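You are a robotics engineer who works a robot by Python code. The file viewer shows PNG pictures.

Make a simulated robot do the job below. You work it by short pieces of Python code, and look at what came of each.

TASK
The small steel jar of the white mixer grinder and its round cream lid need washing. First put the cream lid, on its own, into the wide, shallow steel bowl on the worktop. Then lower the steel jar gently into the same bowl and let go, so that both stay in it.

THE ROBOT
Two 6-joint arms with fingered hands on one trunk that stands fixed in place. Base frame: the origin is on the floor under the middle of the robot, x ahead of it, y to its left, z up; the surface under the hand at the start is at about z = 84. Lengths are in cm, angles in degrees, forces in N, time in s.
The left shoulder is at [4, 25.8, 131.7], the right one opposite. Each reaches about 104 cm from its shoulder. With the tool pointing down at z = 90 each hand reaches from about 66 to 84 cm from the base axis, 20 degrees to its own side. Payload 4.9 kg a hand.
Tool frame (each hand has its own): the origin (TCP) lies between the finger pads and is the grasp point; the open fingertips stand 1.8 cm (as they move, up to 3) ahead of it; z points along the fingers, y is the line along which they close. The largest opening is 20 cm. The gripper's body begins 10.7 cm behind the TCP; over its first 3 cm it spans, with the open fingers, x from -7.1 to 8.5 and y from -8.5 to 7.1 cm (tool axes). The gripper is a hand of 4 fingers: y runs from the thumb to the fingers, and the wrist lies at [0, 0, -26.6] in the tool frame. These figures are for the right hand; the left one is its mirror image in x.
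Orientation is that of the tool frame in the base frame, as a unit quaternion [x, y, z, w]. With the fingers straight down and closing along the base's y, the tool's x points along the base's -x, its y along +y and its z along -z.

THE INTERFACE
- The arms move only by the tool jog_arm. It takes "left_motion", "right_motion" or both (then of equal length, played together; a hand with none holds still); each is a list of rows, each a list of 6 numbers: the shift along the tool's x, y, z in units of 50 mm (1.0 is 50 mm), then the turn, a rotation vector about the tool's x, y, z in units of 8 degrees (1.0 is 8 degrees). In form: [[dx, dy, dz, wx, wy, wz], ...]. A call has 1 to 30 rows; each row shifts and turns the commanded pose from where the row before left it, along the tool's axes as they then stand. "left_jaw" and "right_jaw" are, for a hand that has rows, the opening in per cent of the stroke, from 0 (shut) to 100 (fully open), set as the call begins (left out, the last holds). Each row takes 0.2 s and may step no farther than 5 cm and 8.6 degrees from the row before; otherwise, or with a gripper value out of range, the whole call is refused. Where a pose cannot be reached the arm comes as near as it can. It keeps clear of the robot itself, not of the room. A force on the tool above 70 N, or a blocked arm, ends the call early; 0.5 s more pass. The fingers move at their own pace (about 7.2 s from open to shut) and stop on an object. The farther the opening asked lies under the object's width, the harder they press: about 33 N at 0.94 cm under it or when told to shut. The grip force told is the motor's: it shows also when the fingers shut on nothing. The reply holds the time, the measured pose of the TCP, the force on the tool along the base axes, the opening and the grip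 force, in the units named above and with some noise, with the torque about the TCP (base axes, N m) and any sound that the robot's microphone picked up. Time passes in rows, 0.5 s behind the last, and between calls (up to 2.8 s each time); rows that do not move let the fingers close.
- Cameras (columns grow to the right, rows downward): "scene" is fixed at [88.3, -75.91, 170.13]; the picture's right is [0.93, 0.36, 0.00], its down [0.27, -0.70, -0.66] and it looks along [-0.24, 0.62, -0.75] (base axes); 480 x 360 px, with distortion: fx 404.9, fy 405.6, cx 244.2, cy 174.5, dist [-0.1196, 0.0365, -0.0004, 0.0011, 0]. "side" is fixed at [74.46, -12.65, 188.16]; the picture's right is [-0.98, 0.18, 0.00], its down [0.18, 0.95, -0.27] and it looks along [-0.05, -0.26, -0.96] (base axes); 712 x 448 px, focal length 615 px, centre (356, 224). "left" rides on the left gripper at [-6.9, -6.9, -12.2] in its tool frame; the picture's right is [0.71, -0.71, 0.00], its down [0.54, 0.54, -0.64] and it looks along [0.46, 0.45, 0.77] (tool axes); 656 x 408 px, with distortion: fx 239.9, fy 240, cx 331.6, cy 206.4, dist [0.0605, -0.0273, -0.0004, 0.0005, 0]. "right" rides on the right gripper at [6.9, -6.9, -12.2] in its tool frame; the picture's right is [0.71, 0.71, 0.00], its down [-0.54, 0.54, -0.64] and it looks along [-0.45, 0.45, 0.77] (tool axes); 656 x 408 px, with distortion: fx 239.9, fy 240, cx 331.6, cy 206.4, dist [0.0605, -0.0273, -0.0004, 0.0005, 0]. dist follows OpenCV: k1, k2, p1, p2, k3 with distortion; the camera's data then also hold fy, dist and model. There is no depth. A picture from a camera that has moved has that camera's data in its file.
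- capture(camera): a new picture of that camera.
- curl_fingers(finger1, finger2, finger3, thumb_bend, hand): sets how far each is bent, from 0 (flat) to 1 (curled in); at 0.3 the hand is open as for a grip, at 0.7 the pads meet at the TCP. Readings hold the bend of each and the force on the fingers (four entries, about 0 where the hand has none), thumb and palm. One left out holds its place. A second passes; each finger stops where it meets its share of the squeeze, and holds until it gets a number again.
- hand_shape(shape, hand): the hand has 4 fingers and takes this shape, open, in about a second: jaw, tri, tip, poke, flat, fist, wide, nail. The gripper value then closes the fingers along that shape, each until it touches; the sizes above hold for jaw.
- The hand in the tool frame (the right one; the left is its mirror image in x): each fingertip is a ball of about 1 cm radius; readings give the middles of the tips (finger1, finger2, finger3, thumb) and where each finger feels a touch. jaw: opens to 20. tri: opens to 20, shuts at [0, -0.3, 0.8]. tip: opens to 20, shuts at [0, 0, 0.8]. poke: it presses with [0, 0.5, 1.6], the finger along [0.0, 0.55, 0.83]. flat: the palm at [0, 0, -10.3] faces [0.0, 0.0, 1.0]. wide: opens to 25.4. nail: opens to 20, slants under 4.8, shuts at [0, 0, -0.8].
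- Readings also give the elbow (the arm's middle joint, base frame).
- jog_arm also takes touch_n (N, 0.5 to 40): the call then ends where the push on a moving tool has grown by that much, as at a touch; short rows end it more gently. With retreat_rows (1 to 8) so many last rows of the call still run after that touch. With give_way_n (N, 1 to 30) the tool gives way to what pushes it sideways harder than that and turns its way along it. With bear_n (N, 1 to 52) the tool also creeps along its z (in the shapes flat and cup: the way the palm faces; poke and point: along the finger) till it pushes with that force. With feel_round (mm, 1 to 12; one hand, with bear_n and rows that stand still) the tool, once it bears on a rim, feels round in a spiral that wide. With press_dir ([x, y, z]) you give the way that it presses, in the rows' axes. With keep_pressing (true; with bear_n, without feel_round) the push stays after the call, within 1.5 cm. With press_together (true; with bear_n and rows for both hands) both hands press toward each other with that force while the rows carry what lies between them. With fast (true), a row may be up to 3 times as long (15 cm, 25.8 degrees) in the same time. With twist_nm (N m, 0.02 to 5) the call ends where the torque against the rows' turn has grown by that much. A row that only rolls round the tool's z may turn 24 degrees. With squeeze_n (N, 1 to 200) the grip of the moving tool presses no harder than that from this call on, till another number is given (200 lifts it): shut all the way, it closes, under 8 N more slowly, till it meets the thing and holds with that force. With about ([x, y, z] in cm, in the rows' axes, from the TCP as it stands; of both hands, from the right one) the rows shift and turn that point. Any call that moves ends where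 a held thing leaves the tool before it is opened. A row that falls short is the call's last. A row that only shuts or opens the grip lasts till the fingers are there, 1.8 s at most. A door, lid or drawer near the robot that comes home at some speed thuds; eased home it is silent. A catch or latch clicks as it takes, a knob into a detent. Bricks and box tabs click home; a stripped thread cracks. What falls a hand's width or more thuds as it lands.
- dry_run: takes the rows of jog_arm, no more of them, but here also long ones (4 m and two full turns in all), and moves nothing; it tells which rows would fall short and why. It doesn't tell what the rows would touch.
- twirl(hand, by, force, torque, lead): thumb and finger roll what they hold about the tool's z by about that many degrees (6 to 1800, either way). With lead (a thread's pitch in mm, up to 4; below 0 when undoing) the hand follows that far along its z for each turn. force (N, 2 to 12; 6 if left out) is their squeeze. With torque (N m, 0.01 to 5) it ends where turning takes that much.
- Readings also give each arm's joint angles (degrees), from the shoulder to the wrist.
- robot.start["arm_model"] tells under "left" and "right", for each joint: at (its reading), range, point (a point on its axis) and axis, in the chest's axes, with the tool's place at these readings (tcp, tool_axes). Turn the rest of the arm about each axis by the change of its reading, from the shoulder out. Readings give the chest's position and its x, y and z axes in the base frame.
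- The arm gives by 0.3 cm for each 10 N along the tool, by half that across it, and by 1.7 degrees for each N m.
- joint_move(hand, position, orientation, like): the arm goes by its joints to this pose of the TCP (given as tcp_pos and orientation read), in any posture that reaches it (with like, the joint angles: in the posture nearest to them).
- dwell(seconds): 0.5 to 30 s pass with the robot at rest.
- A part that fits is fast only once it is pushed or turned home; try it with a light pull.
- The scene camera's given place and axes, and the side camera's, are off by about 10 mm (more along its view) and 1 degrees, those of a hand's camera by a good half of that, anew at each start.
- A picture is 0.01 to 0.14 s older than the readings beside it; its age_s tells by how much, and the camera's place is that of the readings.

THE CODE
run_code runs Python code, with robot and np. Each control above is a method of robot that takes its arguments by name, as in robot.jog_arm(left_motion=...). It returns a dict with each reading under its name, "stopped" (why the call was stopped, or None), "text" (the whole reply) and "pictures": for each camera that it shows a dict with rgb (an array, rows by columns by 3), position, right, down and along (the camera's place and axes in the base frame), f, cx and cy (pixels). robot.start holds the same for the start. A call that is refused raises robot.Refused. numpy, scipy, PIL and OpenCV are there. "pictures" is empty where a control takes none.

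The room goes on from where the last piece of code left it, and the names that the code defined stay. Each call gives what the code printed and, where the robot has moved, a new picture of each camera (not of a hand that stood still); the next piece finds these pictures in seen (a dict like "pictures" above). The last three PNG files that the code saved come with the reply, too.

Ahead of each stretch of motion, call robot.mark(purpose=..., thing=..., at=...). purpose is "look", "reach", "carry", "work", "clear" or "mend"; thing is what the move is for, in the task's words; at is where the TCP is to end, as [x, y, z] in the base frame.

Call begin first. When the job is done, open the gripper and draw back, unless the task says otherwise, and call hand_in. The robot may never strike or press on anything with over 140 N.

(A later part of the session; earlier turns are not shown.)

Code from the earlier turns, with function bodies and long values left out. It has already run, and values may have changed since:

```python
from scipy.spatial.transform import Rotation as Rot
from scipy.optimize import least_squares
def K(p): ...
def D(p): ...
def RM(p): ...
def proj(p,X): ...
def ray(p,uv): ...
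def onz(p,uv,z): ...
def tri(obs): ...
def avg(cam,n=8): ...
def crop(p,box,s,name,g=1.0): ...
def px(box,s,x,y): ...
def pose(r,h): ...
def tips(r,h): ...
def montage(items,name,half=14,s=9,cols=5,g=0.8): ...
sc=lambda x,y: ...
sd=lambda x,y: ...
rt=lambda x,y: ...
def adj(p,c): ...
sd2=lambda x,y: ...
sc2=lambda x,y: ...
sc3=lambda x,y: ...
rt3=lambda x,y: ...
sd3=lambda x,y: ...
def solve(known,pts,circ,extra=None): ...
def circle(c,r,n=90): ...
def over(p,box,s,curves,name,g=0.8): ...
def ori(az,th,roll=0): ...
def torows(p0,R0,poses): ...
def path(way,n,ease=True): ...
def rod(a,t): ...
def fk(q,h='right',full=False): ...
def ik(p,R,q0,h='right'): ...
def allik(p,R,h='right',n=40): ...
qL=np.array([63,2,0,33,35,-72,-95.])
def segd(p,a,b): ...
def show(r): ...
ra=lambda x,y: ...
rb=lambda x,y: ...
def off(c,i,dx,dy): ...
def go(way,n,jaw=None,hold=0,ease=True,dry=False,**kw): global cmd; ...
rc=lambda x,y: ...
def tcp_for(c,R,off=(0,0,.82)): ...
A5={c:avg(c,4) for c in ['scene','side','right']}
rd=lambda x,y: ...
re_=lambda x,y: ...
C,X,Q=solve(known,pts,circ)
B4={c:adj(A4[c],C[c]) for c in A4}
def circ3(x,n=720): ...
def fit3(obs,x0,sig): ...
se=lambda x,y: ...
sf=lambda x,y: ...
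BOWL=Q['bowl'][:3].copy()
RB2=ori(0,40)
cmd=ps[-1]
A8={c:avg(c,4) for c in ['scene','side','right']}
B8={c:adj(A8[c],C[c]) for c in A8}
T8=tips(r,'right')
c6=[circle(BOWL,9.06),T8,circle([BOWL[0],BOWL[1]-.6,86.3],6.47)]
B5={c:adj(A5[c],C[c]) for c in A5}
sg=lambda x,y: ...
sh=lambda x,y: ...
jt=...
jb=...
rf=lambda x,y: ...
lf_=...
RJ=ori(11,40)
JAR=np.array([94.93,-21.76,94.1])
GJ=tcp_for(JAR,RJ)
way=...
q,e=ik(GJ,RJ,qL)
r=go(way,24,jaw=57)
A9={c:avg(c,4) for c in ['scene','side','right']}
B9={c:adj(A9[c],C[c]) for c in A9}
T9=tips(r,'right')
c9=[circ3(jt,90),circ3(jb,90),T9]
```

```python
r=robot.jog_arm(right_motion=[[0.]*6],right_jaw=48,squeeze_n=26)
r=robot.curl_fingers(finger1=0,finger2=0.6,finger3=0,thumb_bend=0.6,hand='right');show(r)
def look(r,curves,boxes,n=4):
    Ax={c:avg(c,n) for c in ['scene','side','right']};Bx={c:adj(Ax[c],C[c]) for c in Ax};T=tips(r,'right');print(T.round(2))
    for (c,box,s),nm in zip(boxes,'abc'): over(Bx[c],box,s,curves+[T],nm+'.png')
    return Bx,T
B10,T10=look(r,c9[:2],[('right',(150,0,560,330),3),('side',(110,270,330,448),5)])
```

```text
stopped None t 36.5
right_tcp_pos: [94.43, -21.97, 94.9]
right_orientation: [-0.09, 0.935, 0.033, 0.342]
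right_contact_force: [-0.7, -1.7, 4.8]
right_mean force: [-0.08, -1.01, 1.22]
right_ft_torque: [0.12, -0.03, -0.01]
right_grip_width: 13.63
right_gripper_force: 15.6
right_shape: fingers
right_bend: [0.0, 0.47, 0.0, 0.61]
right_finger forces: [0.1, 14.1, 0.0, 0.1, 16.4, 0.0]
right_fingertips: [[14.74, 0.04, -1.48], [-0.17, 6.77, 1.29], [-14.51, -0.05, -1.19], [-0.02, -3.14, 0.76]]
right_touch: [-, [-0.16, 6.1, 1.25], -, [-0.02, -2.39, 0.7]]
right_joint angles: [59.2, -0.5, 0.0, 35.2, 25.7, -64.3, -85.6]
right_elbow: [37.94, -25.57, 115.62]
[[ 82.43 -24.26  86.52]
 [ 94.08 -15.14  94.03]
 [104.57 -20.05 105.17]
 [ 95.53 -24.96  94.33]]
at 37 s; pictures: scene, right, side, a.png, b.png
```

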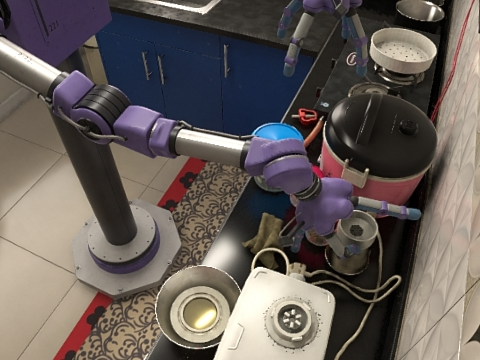

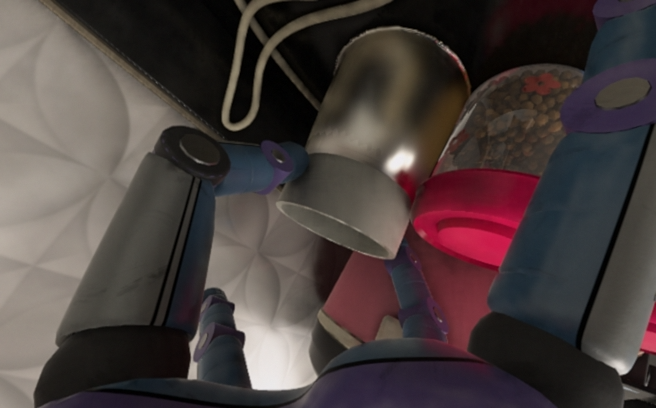

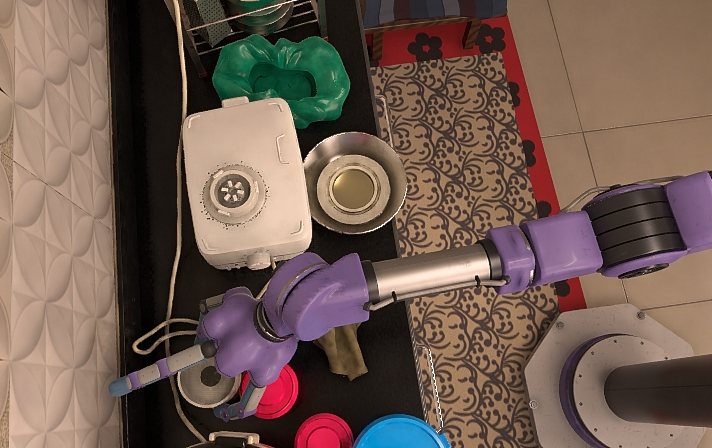

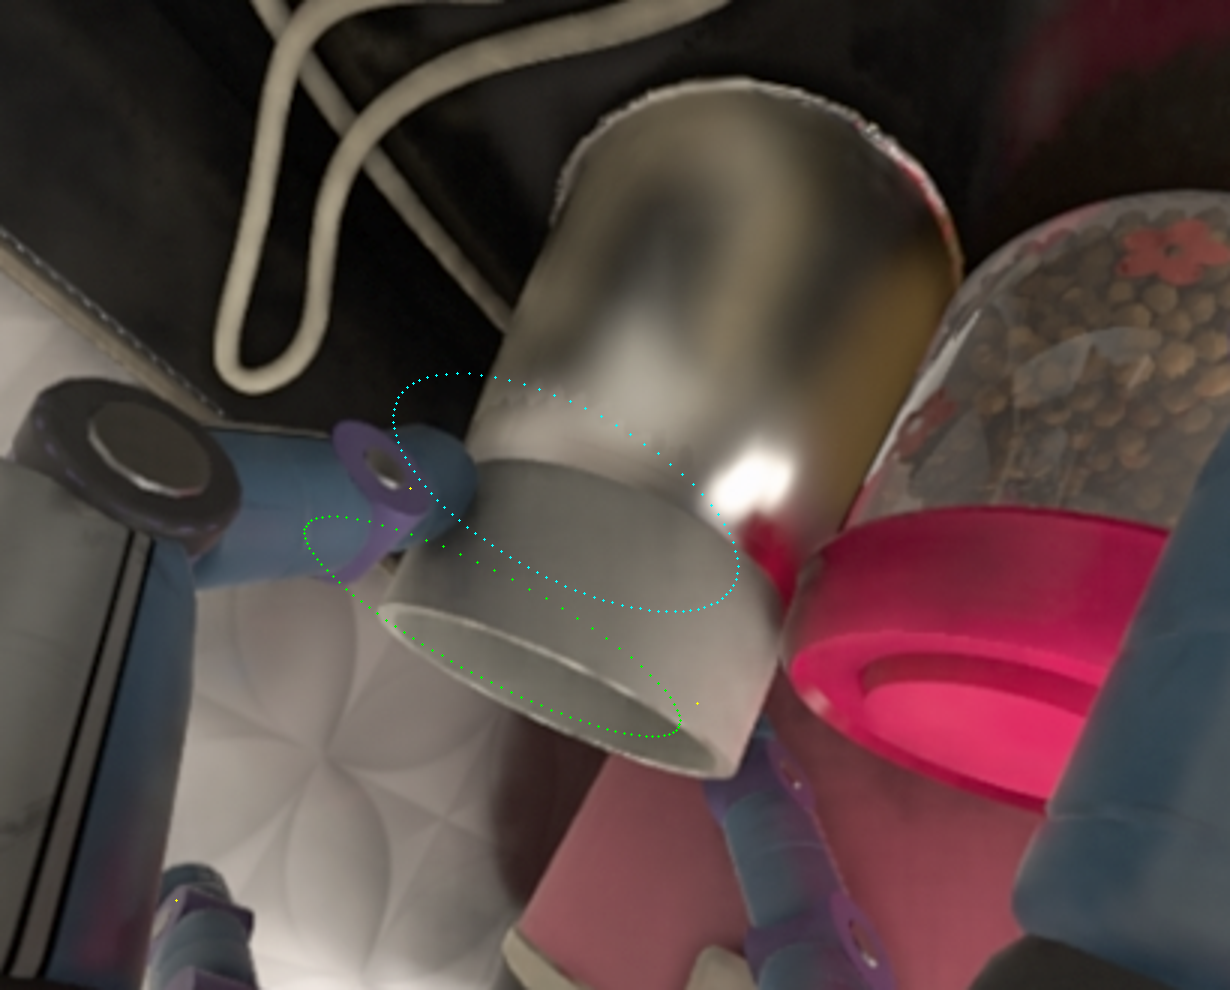

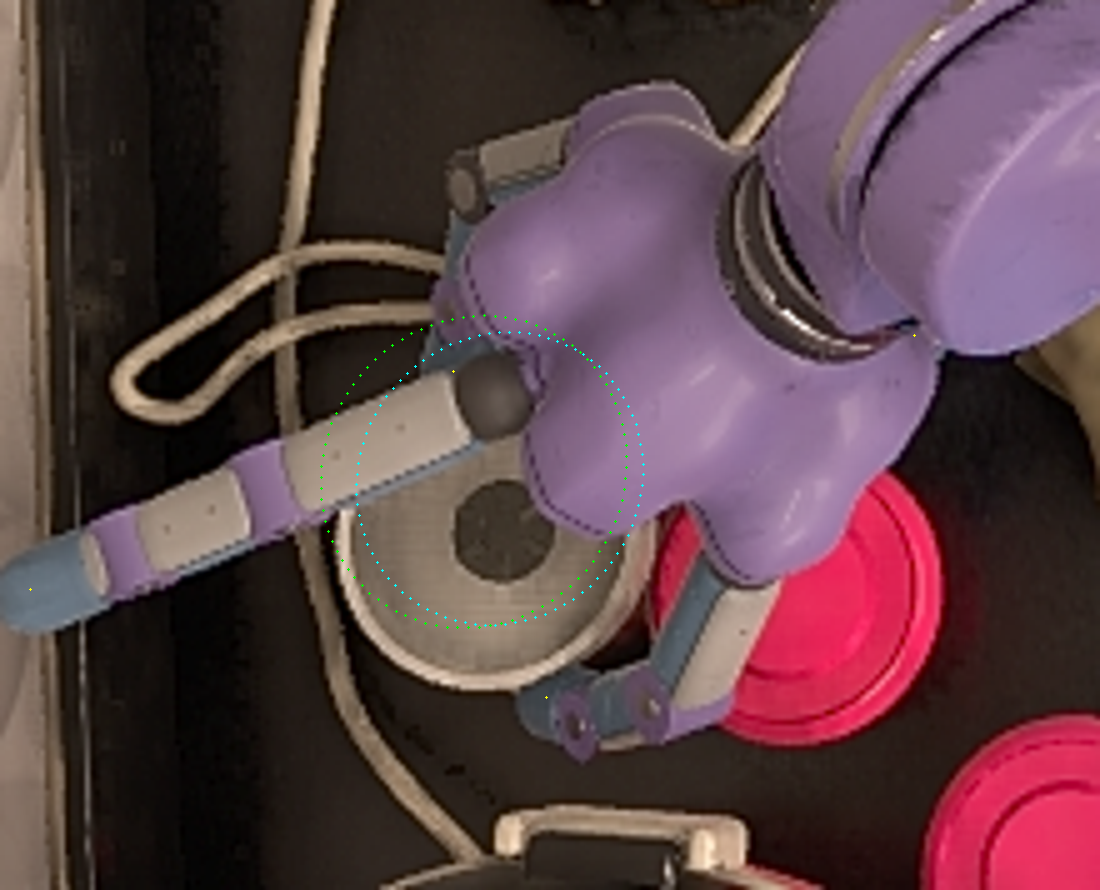

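```python
robot.mark(purpose='carry',thing='steel jar',at=[67.4,-49.0,97.5])
g=cmd[0]
way=[(g+[.45,-.4,1.6],RJ),(g+[.9,-1.2,4.8],RJ),(g+[.8,-2.8,8],RJ),(g+[0,-4.2,11.5],RJ)]
go(way,14,dry=True)
r=go(way,14,hold=2);r11=r
B11,T11=look(r,[],[('right',(200,0,520,290),4),('scene',(280,160,420,300),7)])
```

```text
every row is in reach
right fingertips at the last pose, as now bent (base frame): [[82.5, -28.3, 97.8], [94.1, -19.3, 105.2], [104.7, -24.0, 116.3], [95.5, -28.9, 105.6]]
stopped None t 39.8
right_tcp_pos: [94.48, -26.06, 106.14]
right_orientation: [-0.092, 0.936, 0.032, 0.338]
right_contact_force: [-0.1, -0.8, -3.1]
right_mean force: [-0.08, 0.22, -2.47]
right_ft_torque: [-0.04, 0.01, -0.01]
right_grip_width: 13.62
right_gripper_force: 15.0
right_shape: fingers
right_bend: [0.0, 0.46, 0.0, 0.61]
right_finger forces: [0.0, 14.8, 0.1, 0.0, 14.4, 0.0]
right_fingertips: [[14.74, 0.04, -1.48], [0.27, 6.91, 1.22], [-14.51, -0.05, -1.19], [-0.07, -2.84, 0.64]]
right_touch: [-, [0.11, 6.16, 1.32], -, [-0.03, -2.23, 0.69]]
right_joint angles: [63.6, 2.8, 0.0, 43.4, 33.3, -80.8, -80.6]
right_elbow: [38.93, -27.46, 117.85]
right joints allow a turn about the tool's z of: [250.0, -90.0]
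cmd [ 94.41 -26.06 106.23]
[[ 82.42 -28.42  97.86]
 [ 93.7  -19.17 105.01]
 [104.69 -24.07 116.32]
 [ 95.48 -28.76 105.7 ]]
at 40 s; pictures: scene, right, side, a.png, b.png
```

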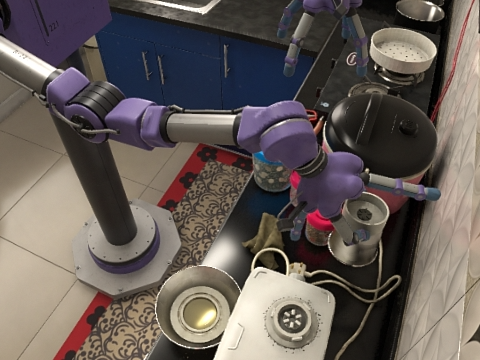

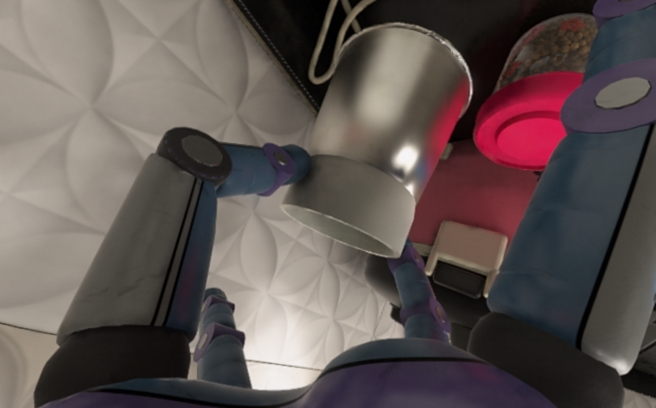

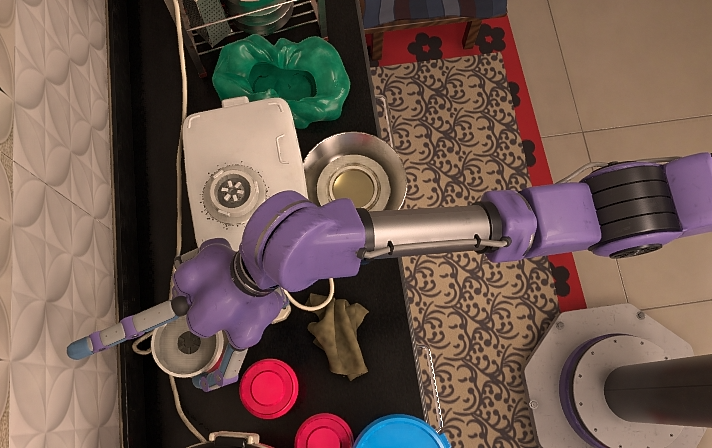

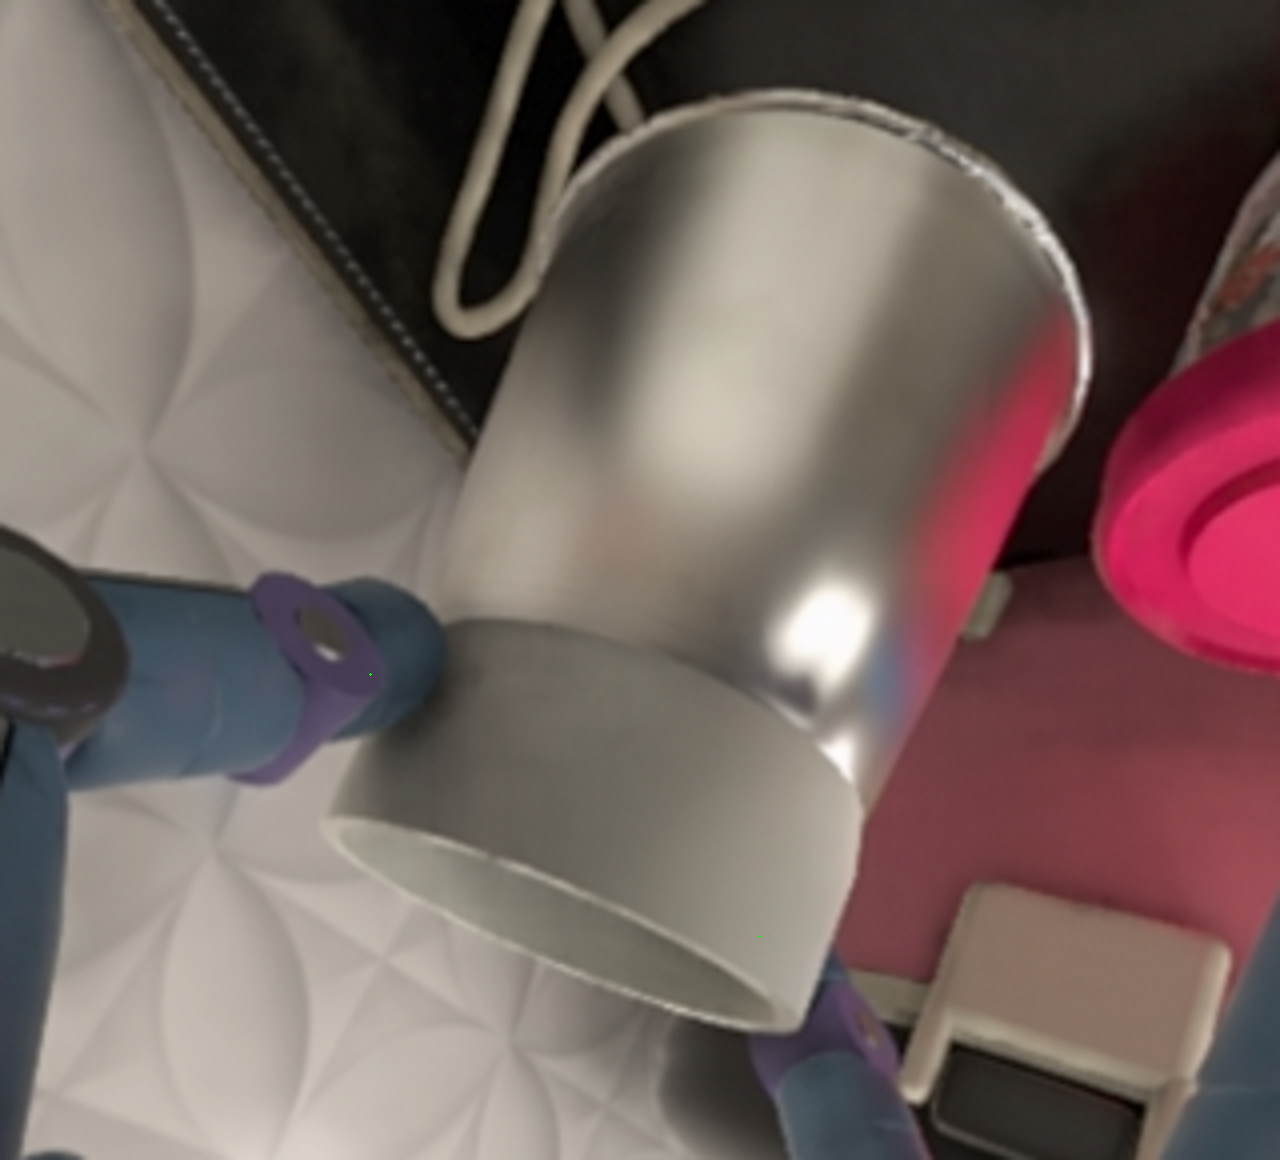

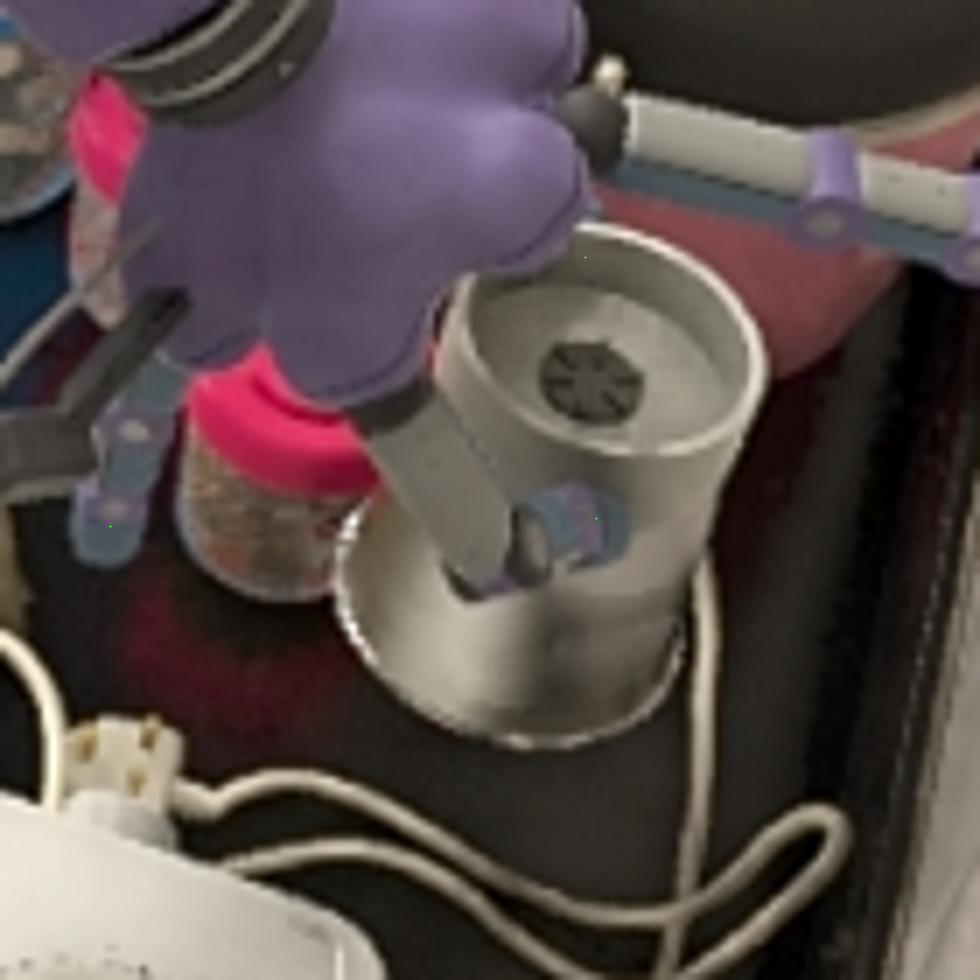

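```python
JM=[(0.1,5.47),(8.9,4.32),(12.38,4.44)]
def jarc(x,n=720):
    R=Rot.from_rotvec(np.radians([x[3],x[4],0]));return [x[:3]+R.apply(circle([0,0,h],r,n)) for h,r in JM]
def fitjar(obs,x0):
    x0=np.array(x0,float)
    def f(x):
        cc=jarc(x);r=list((x-x0)/np.array([5,5,5,20,20]))
        for p,k,us in obs:
            u=proj(p,cc[k])
            for q in us:
                i=min(np.argmin(np.linalg.norm(u-q,axis=1)),len(u)-2);t=u[i+1]-u[i];t/=np.linalg.norm(t);e=q-u[i];r.append(e[0]*t[1]-e[1]*t[0])
        return np.array(r)
    s=least_squares(f,x0,loss='soft_l1');print(s.x.round(2),'rms',np.sqrt(np.mean(s.fun**2)).round(2));return s.x
rg_=lambda x,y:px((200,0),4,x,y);si=lambda x,y:px((280,160),7,x,y)
jx=fitjar([(B11['right'],0,[rg_(*q) for q in [(570,180),(660,113),(790,88),(930,128),(1040,215),(1091,350),(1065,440)]]),
(B11['right'],1,[rg_(*q) for q in [(450,622),(520,619),(650,648),(770,710),(850,785)]]),
(B11['right'],2,[rg_(*q) for q in [(323,825),(420,910),(560,975),(720,1025),(795,1028),(420,830),(560,875),(700,945)]]),
(B11['scene'],0,[si(*q) for q in [(334,580),(370,675),(450,730),(540,748),(630,722),(682,650)]]),
(B11['scene'],2,[si(*q) for q in [(600,222),(700,258),(766,360),(735,430),(650,459),(540,435),(460,350)]])],[94.6,-24.5,95,0,0])
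p,R=pose(r11,'right')
jb_t=R.inv().apply(jx[:3]-p);ja_t=R.inv().apply(Rot.from_rotvec(np.radians([jx[3],jx[4],0])).apply([0,0,1]));print(jb_t,ja_t)
nl=Rot.from_rotvec(np.radians([lf_[4],lf_[5],0])).apply([0,0,1])
def align(R,a_t,n):
    a=R.apply(a_t);v=np.cross(a,n);return Rot.from_rotvec(v/np.linalg.norm(v)*np.arccos(a@n))*R
RP=align(ori(0,40),ja_t,nl);PL=lf_[:3]-RP.apply(jb_t);print(PL,(RP*ori(0,40).inv()).as_rotvec(degrees=True))
print((PL+RP.apply(np.array(r11['right_fingertips']))).round(1))
over(B11['right'],(200,0,520,290),3,jarc(jx,90),'a.png')
way=[(np.array([86,-29.5,110.]),align(ori(9,40),ja_t,nl)),(np.array([72.5,-39.5,110.]),align(ori(3,40),ja_t,nl)),(PL+[.1,1,10.5],RP),(PL+[0,0,6],RP)]
ps=go(way,22,dry=True)
print(np.array([p+R.apply(jb_t) for p,R in ps]).round(1))
```

```text
[ 9.451e+01 -2.488e+01  9.514e+01 -4.820e+00 -5.000e-02] rms 0.59
[6.82915488 1.17898381 8.625773  ] [-0.64853421  0.08027004 -0.75694128]
[ 67.52448187 -49.11343226  97.41646741] [ 3.36979299 -0.49041074  0.00482879]
[[ 55.4 -48.6  89. ]
 [ 68.1 -42.2  96.7]
 [ 77.8 -49.8 107.7]
 [ 68.  -51.9  96.8]]
every row is in reach
right fingertips at the last pose, as now bent (base frame): [[55.5, -48.6, 94.9], [68.3, -42.1, 102.7], [77.9, -49.6, 113.7], [68.0, -51.9, 102.7]]
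[[ 93.9 -25.   95.6]
 [ 93.1 -25.2  96.1]
 [ 91.9 -25.5  96.8]
 [ 90.6 -25.9  97.6]
 [ 89.  -26.4  98.4]
 [ 87.3 -27.1  98.9]
 [ 85.5 -27.9  99.1]
 [ 83.5 -29.1  99.1]
 [ 81.4 -30.4  99.1]
 [ 79.3 -31.8  99.1]
 [ 77.2 -33.4  99.1]
 [ 75.2 -35.1  99.1]
 [ 73.5 -36.9  99.1]
 [ 72.  -38.7  99.1]
 [ 70.5 -41.1  98.8]
 [ 69.2 -43.3  98.3]
 [ 68.4 -45.1  97.7]
 [ 68.  -46.2  97.1]
 [ 68.  -46.7  96.1]
 [ 67.9 -47.1  94.7]
 [ 67.9 -47.2  93.4]
 [ 67.9 -47.3  92.5]]
at 40 s; pictures: scene, side, a.png
```

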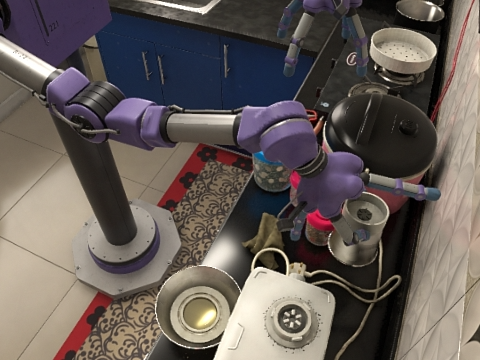

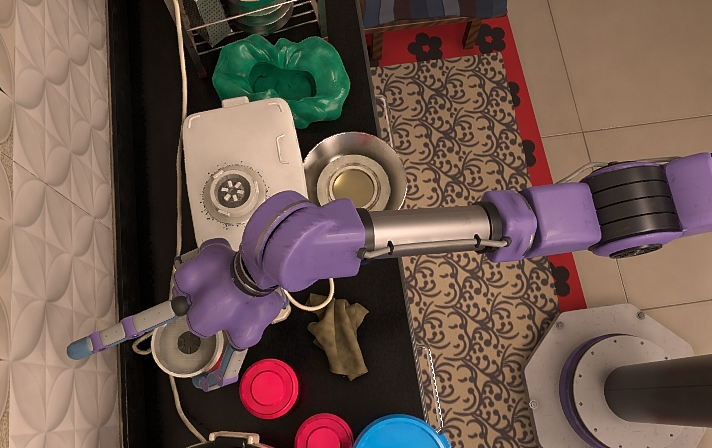

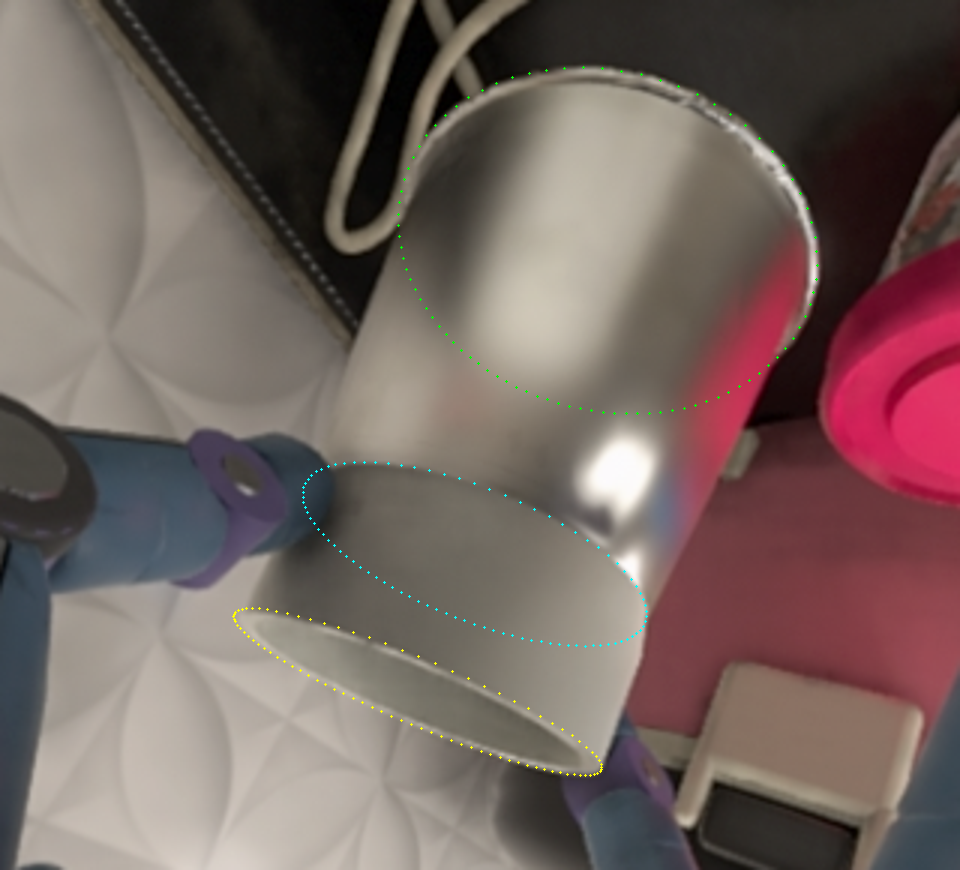

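```python
robot.mark(purpose='carry',thing='steel jar',at=[float(v) for v in PL.round(1)])
r=go(way,22,hold=2);r12=r
def jar_pred(r):
    p,R=pose(r,'right');a=R.apply(ja_t);v=np.cross([0,0,1],a);return np.r_[p+R.apply(jb_t),np.degrees(v[:2])]
jp=jar_pred(r);print(jp)
B12,T12=look(r,jarc(jp,90)+[circ3(lf_,90)],[('right',(200,0,520,290),4),('scene',(110,200,300,360),6),('side',(250,90,470,290),5)])
```

```text
stopped None t 44.7
right_tcp_pos: [67.63, -49.19, 103.35]
right_orientation: [0.009, 0.938, 0.027, 0.345]
right_contact_force: [-0.6, 0.1, -3.1]
right_mean force: [0.1, 0.29, -3.03]
right_ft_torque: [-0.08, 0.01, 0.03]
right_grip_width: 13.62
right_gripper_force: 15.0
right_shape: fingers
right_bend: [0.0, 0.46, 0.0, 0.61]
right_finger forces: [0.1, 14.6, 0.0, 0.1, 14.4, 0.0]
right_fingertips: [[14.74, 0.04, -1.48], [0.27, 6.91, 1.22], [-14.51, -0.05, -1.19], [-0.07, -2.84, 0.64]]
right_touch: [-, [0.23, 6.16, 1.35], -, [0.02, -2.2, 0.77]]
right_joint angles: [14.9, 51.2, 0.0, 103.1, 75.1, -86.3, -53.0]
right_elbow: [13.44, -55.09, 110.02]
right joints allow a turn about the tool's z of: [220.0, -120.0]
cmd [ 67.52 -49.11 103.42]
[ 68.01485388 -47.38684857  92.43982807  -1.34357111   0.19611979]
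[[ 55.44 -48.69  94.94]
 [ 68.2  -42.23 102.64]
 [ 77.91 -49.81 113.64]
 [ 68.1  -52.   102.75]]
at 45 s; pictures: scene, right, side, a.png, b.png, c.png
```

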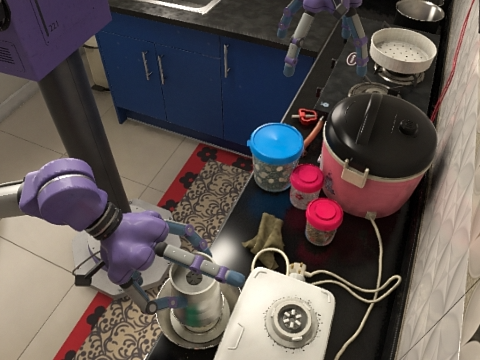

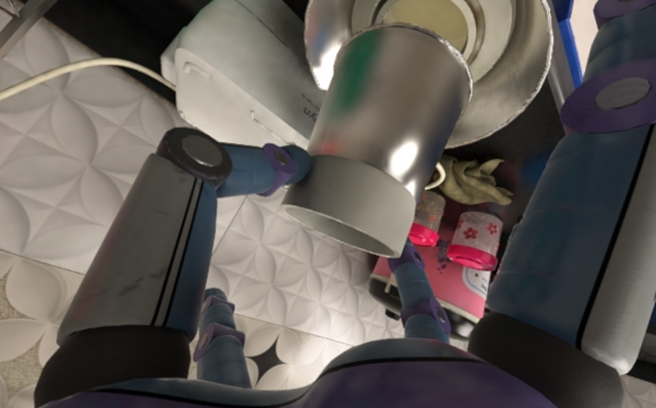

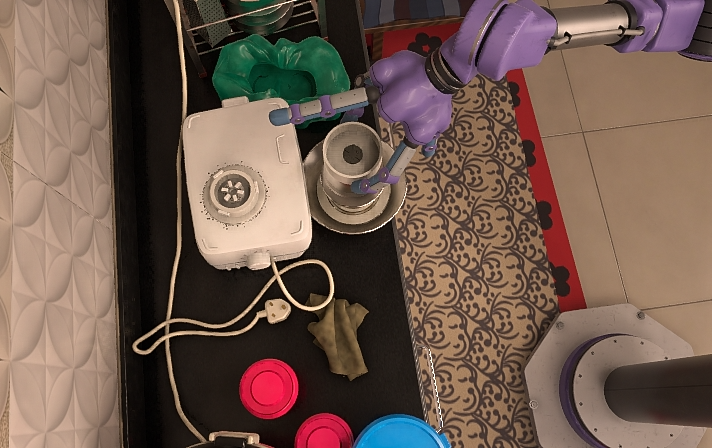

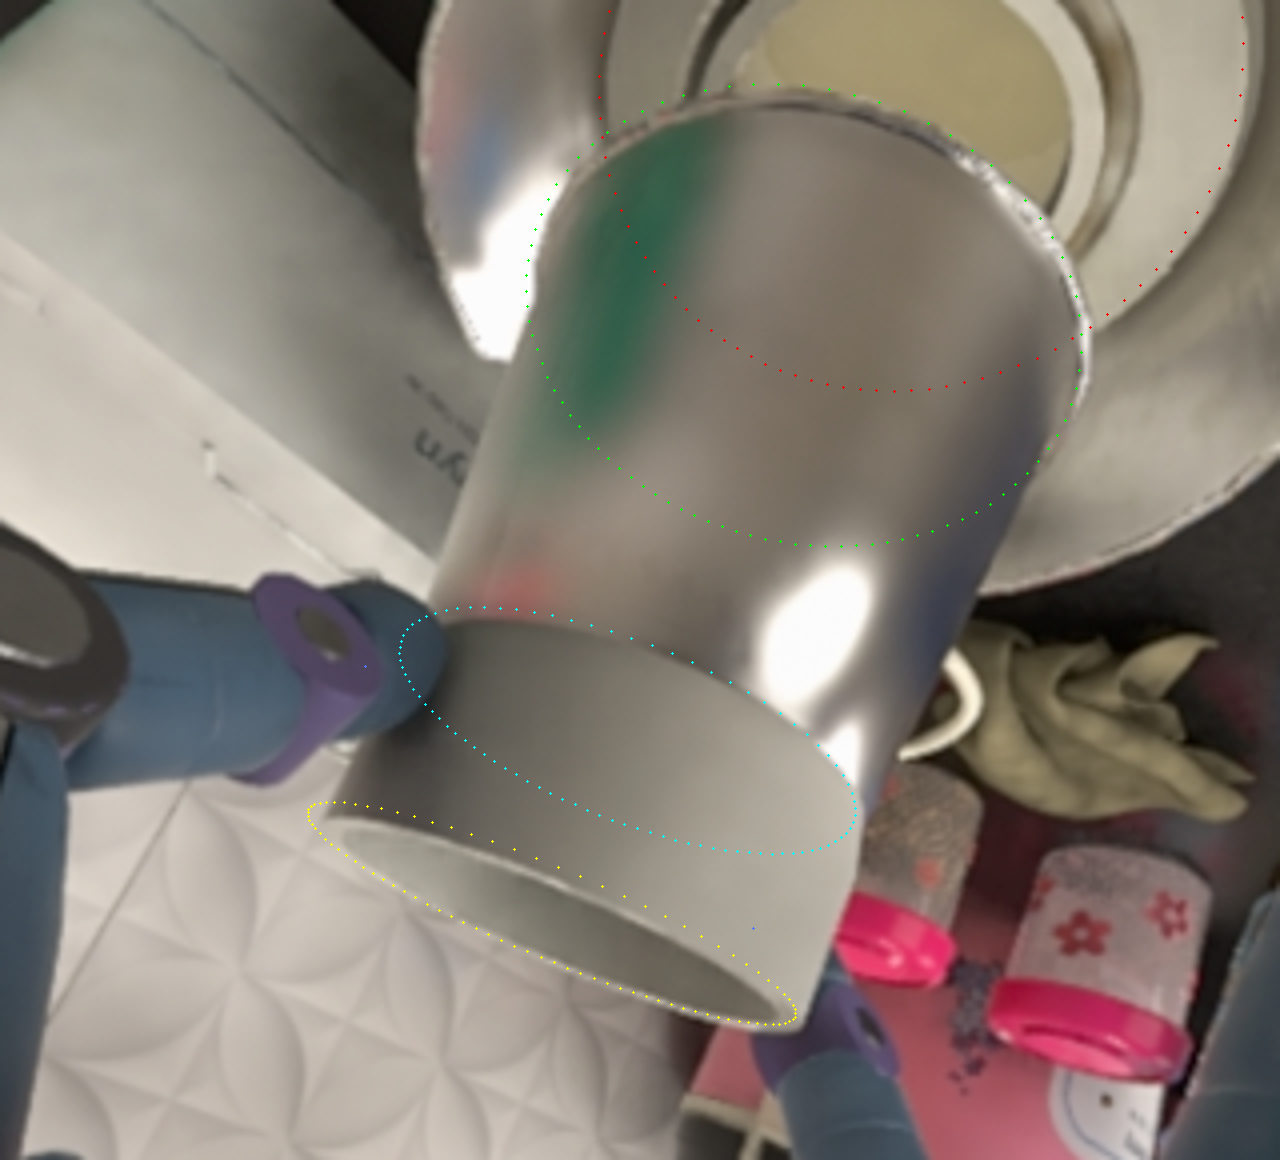

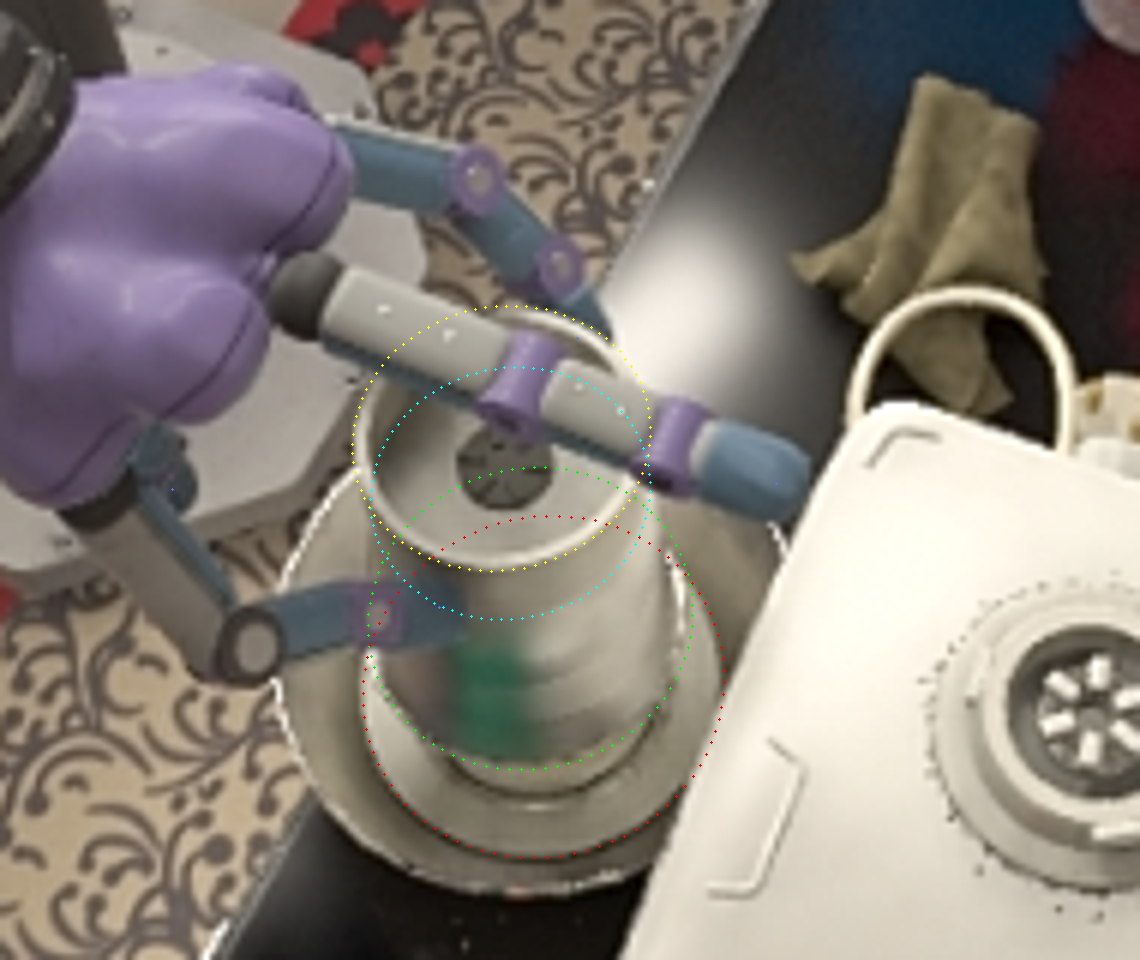

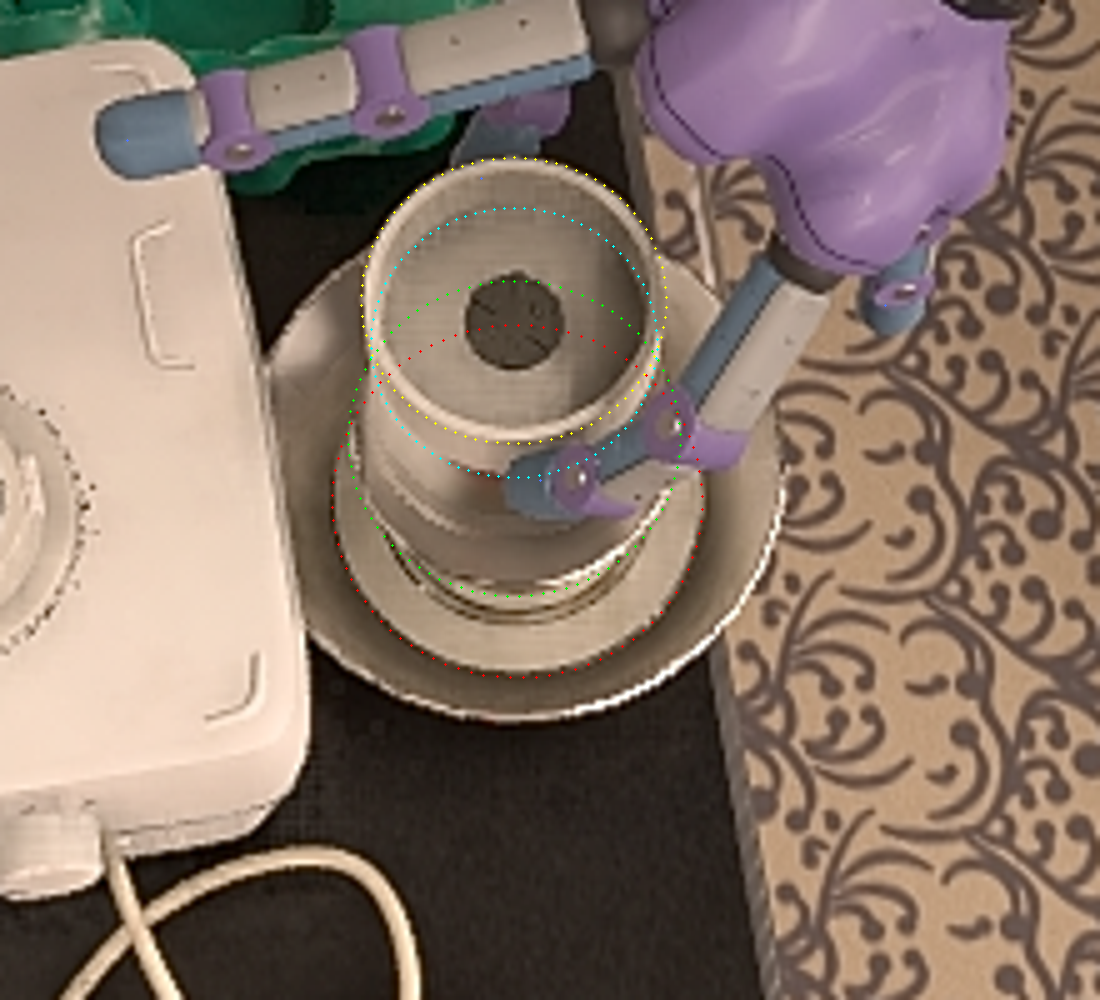

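```python
zs=[5.7,5.2,4.7,4.2,3.7,3.2,2.7,2.2,1.75,1.35,1.0,.75,.55,.38,.22,.07,-.08,-.23,-.38,-.53]
PL2=PL+[-.08,.05,0]
ps=[(PL2+[0,0,z],RP) for z in zs]
r=robot.jog_arm(right_motion=torows(*cmd,ps),touch_n=3.0);show(r)
cmd=ps[-1] if r['stopped'] is None else (pose(r,'right')[0],RP)
jp=jar_pred(r);print(jp)
B13,T13=look(r,jarc(jp,90)+[circ3(lf_,90)],[('right',(200,0,520,290),4),('scene',(110,200,300,360),6),('side',(250,90,470,290),5)])
```

```text
stopped stopped in row 18 (right hand): the force on the tool changed by as much as was asked; the commanded pose now lies on the row's line, as far along as the tool got t 48.9
right_tcp_pos: [67.53, -49.0, 97.43]
right_orientation: [0.009, 0.939, 0.028, 0.344]
right_contact_force: [0.0, -0.2, -1.3]
right_ft_torque: [-0.07, 0.01, -0.02]
right_grip_width: 13.61
right_gripper_force: 14.9
right_shape: fingers
right_bend: [0.0, 0.46, 0.0, 0.61]
right_finger forces: [0.1, 14.9, 0.0, 0.0, 14.9, 0.1]
right_fingertips: [[14.74, 0.04, -1.48], [0.15, 6.9, 1.31], [-14.51, -0.05, -1.19], [0.02, -2.81, 0.65]]
right_touch: [-, [0.08, 6.2, 1.26], -, [0.0, -2.19, 0.83]]
right_joint angles: [10.7, 47.7, 0.0, 100.8, 69.5, -79.8, -57.7]
right_elbow: [11.75, -53.34, 107.61]
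right joints allow a turn about the tool's z of: [230.0, -110.0]
stopped in row 18 (right hand): the force on the tool changed by as much as was asked; the commanded pose now lies on the row's line, as far along as the tool got
[ 67.88568478 -47.1765      86.52222043  -1.23841103   0.34104352]
[[ 55.32 -48.5   89.05]
 [ 68.25 -42.05  96.74]
 [ 77.84 -49.63 107.69]
 [ 67.94 -51.77  96.76]]
at 49 s; pictures: scene, right, side, a.png, b.png, c.png
```

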